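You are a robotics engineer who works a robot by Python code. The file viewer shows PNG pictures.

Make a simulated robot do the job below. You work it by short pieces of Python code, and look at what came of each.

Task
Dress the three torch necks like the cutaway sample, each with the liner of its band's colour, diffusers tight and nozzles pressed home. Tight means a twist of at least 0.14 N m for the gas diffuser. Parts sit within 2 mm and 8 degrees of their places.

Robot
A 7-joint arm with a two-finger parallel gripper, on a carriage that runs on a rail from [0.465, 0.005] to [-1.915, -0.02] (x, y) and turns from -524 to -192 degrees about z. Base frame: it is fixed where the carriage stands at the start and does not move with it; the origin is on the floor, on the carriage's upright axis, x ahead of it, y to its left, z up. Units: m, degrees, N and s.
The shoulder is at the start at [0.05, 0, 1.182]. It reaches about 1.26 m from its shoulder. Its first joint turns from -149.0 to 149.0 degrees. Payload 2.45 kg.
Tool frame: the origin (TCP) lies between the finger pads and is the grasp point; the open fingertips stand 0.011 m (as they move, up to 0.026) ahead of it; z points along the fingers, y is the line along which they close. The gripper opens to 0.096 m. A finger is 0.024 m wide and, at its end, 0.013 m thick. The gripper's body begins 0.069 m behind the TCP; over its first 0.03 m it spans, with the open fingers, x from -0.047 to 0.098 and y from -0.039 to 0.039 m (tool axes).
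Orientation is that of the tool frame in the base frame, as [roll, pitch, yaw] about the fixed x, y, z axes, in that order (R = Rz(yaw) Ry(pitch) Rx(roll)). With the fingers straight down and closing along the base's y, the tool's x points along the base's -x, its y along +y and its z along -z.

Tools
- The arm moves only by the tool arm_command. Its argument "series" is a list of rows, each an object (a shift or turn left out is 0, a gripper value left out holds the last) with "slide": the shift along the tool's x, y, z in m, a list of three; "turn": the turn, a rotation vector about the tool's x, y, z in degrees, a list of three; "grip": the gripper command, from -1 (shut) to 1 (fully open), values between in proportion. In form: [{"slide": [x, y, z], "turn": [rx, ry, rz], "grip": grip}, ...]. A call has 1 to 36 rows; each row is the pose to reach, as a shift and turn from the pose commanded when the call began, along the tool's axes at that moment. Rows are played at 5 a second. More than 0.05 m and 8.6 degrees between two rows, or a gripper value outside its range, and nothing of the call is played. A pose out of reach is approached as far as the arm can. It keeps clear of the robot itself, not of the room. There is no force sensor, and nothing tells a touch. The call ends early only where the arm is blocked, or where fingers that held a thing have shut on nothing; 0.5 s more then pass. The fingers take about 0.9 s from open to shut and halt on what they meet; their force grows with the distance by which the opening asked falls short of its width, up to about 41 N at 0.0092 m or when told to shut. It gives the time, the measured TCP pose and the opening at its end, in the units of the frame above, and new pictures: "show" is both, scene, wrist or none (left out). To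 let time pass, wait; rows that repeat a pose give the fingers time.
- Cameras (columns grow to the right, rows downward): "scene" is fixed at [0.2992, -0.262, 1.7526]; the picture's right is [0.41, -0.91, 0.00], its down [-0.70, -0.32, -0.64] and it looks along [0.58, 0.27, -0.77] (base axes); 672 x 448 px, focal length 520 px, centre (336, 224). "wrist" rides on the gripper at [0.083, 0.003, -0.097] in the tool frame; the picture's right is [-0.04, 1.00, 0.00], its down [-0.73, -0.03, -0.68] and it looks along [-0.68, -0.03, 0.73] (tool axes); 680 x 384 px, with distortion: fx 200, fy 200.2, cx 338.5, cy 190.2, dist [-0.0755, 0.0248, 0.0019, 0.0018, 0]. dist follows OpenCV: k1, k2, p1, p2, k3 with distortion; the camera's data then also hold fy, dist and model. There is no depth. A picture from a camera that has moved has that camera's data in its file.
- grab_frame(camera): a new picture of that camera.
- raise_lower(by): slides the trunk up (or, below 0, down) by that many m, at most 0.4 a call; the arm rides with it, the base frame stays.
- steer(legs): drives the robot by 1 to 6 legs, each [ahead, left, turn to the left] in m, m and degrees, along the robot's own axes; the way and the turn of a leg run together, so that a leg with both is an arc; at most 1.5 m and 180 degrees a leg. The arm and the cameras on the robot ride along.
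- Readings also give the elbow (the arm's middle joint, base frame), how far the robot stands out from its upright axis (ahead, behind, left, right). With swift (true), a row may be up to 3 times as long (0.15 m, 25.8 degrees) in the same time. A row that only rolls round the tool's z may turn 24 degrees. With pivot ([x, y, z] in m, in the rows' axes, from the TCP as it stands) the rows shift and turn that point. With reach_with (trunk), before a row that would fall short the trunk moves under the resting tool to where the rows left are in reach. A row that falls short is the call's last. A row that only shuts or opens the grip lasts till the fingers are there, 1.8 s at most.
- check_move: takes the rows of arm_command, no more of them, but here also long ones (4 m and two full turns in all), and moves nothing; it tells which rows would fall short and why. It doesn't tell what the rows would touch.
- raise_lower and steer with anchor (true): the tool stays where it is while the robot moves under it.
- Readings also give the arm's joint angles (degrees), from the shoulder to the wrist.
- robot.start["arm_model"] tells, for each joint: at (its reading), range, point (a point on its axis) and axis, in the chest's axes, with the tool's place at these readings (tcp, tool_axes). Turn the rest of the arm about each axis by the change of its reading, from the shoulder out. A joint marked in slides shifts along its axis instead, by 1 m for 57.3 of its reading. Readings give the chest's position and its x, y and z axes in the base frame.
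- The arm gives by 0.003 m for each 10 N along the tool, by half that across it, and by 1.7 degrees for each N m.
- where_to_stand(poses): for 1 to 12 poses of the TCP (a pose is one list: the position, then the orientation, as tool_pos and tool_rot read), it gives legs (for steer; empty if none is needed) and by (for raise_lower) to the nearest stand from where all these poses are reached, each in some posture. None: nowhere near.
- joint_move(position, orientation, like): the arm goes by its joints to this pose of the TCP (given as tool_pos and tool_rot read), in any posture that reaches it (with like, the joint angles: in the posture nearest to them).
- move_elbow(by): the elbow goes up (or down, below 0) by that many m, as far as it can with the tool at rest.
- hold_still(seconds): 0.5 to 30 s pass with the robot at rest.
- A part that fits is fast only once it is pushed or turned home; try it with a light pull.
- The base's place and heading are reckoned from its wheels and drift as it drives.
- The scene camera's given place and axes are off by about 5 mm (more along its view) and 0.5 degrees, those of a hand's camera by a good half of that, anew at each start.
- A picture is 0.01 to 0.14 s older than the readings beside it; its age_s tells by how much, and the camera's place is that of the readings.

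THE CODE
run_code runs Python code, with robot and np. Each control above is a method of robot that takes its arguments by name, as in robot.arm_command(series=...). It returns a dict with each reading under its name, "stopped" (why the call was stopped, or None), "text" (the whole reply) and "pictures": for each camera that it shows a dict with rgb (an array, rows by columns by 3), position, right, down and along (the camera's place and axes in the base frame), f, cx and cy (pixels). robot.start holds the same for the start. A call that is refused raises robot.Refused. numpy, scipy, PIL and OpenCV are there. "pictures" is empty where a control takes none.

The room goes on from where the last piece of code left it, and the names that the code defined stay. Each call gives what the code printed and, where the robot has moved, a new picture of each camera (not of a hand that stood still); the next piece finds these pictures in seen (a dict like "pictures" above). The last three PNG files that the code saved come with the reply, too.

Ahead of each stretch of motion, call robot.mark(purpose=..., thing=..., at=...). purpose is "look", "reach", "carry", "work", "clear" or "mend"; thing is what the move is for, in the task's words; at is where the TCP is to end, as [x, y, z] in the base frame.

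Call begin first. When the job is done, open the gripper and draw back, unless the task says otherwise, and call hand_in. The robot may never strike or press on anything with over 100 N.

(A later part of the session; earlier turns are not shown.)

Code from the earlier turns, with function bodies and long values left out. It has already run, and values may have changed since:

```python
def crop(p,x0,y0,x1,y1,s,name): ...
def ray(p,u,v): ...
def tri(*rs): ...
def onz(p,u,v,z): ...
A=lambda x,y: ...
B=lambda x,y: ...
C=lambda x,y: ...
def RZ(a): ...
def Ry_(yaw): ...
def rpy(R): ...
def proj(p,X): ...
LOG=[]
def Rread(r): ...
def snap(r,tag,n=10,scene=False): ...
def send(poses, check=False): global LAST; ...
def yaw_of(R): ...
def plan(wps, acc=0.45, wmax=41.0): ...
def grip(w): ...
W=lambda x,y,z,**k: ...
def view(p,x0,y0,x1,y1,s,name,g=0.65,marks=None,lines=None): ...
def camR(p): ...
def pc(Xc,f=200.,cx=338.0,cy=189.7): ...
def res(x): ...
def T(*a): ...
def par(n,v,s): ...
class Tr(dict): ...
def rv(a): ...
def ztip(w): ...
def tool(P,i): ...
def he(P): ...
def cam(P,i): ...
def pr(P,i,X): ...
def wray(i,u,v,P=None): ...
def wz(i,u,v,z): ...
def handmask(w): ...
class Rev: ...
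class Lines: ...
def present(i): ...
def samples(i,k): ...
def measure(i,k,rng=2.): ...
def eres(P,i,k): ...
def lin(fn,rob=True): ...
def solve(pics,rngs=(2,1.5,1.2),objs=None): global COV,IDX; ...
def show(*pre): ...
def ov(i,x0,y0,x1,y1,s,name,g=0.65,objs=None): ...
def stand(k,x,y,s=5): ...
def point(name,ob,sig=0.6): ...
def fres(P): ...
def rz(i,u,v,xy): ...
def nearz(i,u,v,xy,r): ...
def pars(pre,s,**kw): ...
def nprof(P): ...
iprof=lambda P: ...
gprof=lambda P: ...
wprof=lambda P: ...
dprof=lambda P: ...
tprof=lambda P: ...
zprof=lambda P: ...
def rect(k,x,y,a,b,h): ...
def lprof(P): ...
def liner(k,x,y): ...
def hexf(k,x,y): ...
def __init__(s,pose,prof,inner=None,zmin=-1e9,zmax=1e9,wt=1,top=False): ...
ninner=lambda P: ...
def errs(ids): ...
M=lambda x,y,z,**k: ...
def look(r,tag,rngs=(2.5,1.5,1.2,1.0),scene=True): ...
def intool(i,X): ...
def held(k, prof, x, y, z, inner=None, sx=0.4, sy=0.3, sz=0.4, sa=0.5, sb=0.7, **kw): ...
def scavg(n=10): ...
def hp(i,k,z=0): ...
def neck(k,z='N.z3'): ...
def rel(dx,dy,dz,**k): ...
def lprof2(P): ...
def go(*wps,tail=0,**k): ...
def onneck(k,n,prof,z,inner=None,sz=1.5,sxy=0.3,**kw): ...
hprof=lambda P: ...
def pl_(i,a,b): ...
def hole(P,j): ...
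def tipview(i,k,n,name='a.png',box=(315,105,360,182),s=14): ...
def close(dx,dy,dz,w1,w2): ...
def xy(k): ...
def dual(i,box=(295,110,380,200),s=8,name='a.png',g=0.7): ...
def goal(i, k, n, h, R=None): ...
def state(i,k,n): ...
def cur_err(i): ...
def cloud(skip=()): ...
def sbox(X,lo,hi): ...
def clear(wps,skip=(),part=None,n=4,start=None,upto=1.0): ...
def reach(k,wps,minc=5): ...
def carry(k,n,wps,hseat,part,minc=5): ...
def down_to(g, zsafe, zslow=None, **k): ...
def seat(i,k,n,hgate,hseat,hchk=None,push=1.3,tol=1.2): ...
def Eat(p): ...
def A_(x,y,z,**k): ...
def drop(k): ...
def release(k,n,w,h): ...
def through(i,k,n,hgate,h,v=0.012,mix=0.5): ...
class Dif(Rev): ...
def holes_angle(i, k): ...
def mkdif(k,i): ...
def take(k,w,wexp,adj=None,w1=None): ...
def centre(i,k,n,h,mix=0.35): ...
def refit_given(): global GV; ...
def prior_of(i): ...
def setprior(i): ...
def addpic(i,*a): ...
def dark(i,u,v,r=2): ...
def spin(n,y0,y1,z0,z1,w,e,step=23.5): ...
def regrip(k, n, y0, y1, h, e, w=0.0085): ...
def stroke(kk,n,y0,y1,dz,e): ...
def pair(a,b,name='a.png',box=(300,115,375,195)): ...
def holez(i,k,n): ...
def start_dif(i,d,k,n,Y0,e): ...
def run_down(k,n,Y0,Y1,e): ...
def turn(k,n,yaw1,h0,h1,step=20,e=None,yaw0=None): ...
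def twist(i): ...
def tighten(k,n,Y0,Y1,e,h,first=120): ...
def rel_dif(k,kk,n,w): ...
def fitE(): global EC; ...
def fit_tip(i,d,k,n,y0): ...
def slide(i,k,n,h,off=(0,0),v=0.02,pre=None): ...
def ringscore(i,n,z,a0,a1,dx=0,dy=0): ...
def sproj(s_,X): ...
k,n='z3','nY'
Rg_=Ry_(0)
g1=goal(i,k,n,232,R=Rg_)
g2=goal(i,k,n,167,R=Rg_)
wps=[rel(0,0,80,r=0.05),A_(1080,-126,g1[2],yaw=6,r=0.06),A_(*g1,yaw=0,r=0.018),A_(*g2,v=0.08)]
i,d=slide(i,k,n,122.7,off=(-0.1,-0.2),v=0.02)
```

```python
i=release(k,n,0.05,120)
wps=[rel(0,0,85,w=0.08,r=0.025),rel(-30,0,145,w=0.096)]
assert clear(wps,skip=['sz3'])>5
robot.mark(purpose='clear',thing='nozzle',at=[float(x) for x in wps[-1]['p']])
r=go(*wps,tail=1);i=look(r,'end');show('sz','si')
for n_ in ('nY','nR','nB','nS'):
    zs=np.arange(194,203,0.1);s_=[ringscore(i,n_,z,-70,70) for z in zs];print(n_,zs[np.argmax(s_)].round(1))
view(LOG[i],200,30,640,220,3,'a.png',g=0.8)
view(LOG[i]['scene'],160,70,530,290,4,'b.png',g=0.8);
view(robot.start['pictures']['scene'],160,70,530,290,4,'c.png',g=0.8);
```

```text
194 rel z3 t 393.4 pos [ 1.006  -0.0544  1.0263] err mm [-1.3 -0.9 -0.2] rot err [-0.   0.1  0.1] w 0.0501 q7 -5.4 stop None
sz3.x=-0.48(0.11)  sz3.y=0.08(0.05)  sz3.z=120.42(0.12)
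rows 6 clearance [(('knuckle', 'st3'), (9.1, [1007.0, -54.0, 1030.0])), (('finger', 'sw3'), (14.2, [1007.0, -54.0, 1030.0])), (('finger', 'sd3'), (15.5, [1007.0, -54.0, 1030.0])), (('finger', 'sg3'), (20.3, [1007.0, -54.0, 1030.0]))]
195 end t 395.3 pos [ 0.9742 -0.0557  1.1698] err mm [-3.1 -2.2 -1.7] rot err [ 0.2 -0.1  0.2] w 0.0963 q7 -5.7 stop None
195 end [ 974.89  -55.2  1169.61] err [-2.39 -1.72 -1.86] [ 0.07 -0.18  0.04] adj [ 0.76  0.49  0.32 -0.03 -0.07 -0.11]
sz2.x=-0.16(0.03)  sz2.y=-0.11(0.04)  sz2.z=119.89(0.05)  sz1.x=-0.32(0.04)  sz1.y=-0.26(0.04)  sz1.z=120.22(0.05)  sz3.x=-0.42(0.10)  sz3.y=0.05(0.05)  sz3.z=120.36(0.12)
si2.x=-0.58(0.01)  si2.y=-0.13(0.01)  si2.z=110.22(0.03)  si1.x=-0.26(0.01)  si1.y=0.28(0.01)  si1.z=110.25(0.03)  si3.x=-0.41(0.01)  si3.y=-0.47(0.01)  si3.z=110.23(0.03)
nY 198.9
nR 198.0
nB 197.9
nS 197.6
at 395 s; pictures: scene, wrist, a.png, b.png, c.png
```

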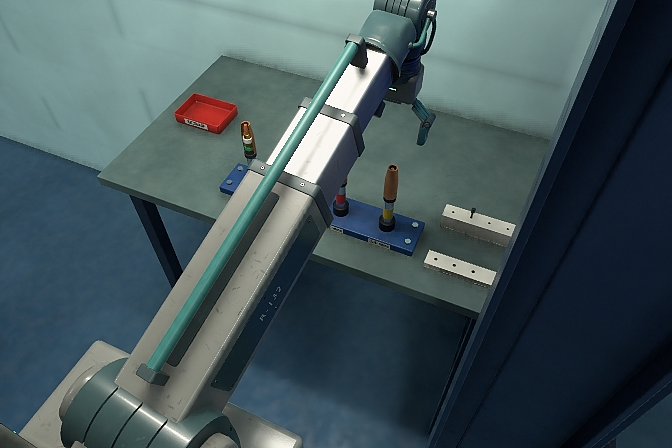

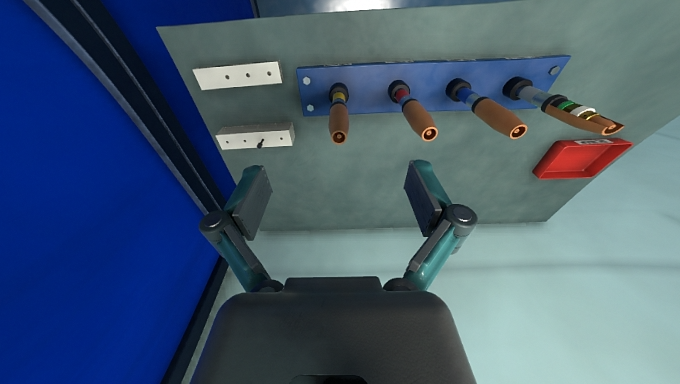

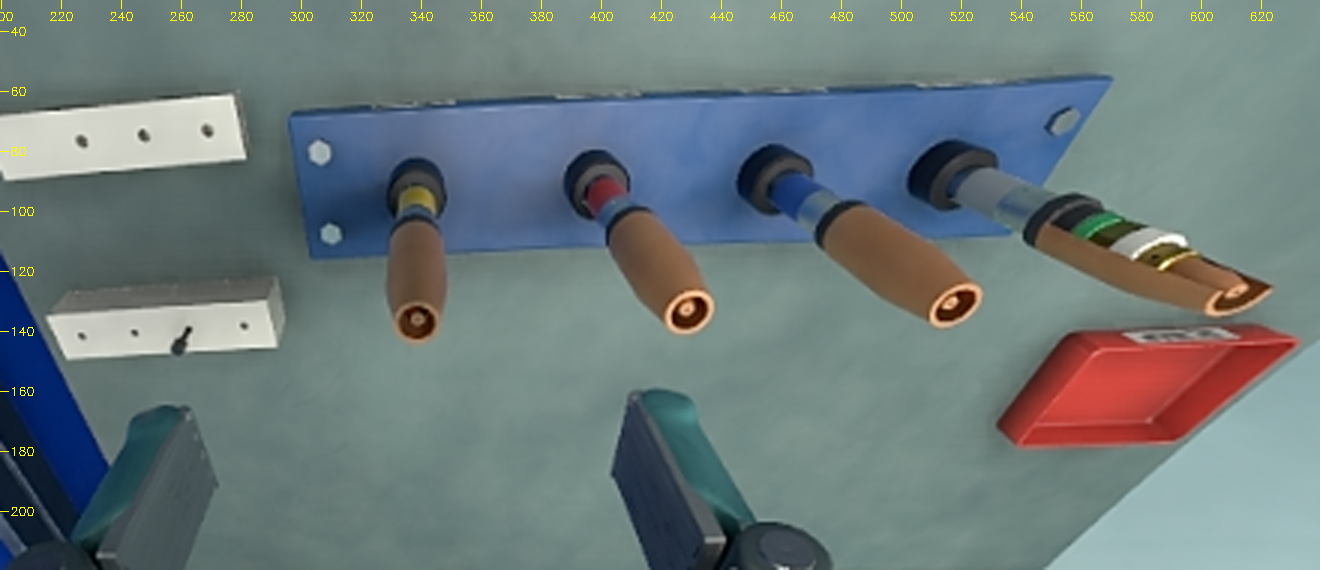

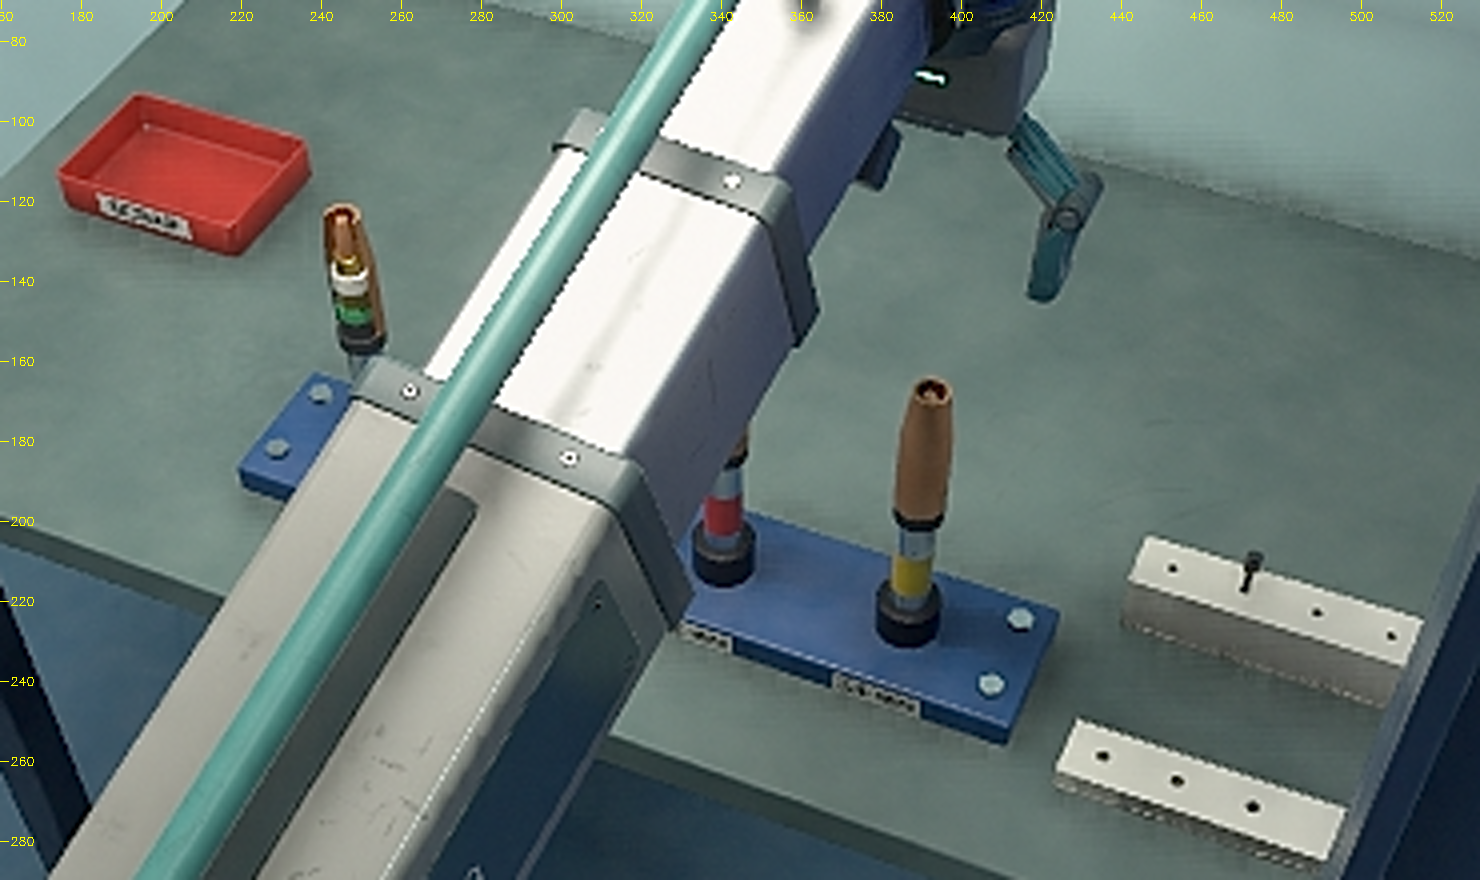

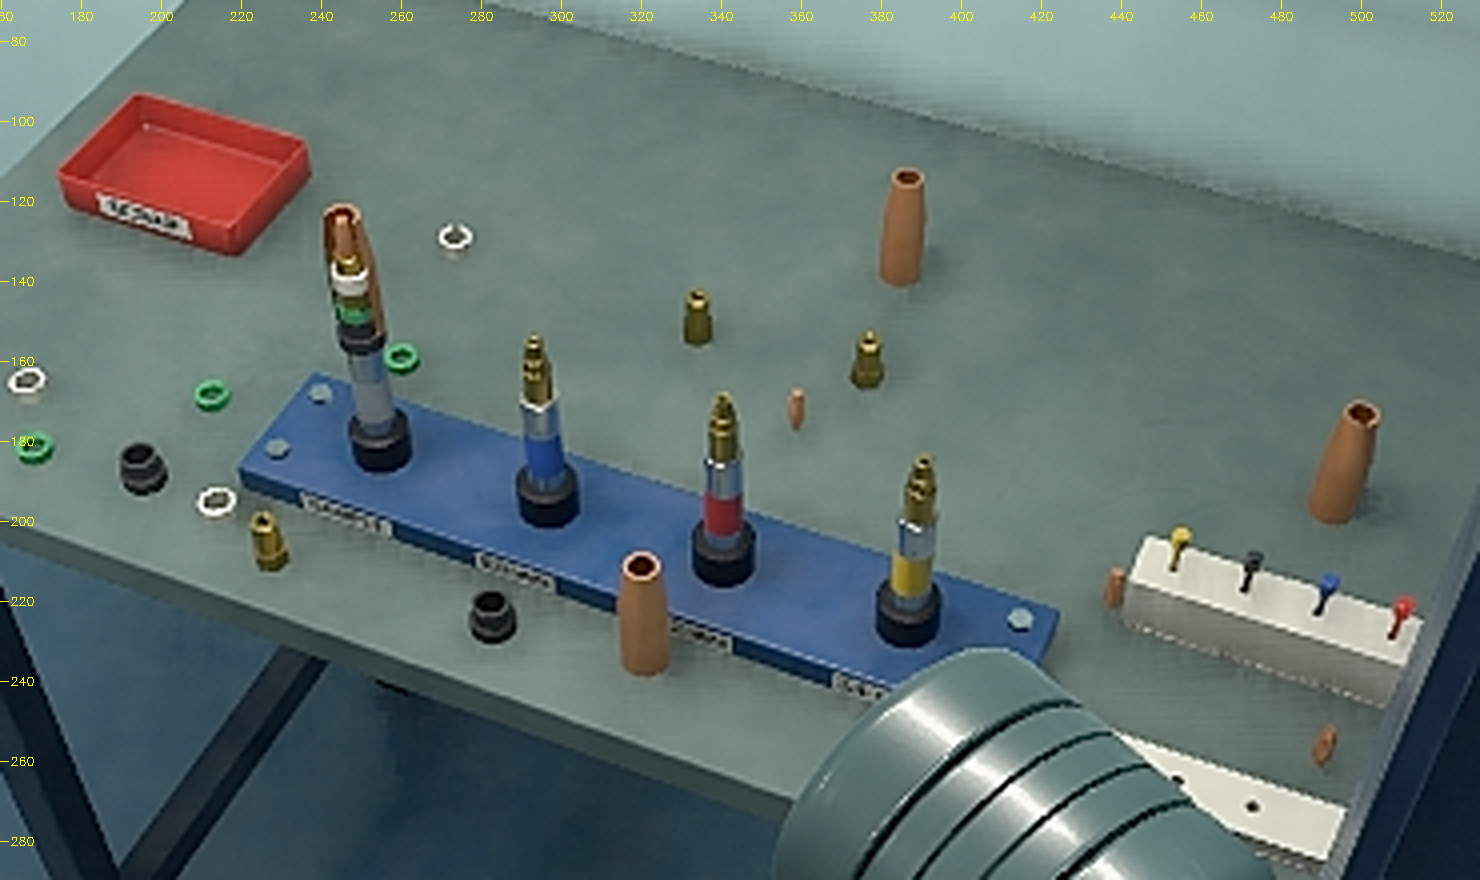

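Request:
hand_in()

```text
Handed in.
```

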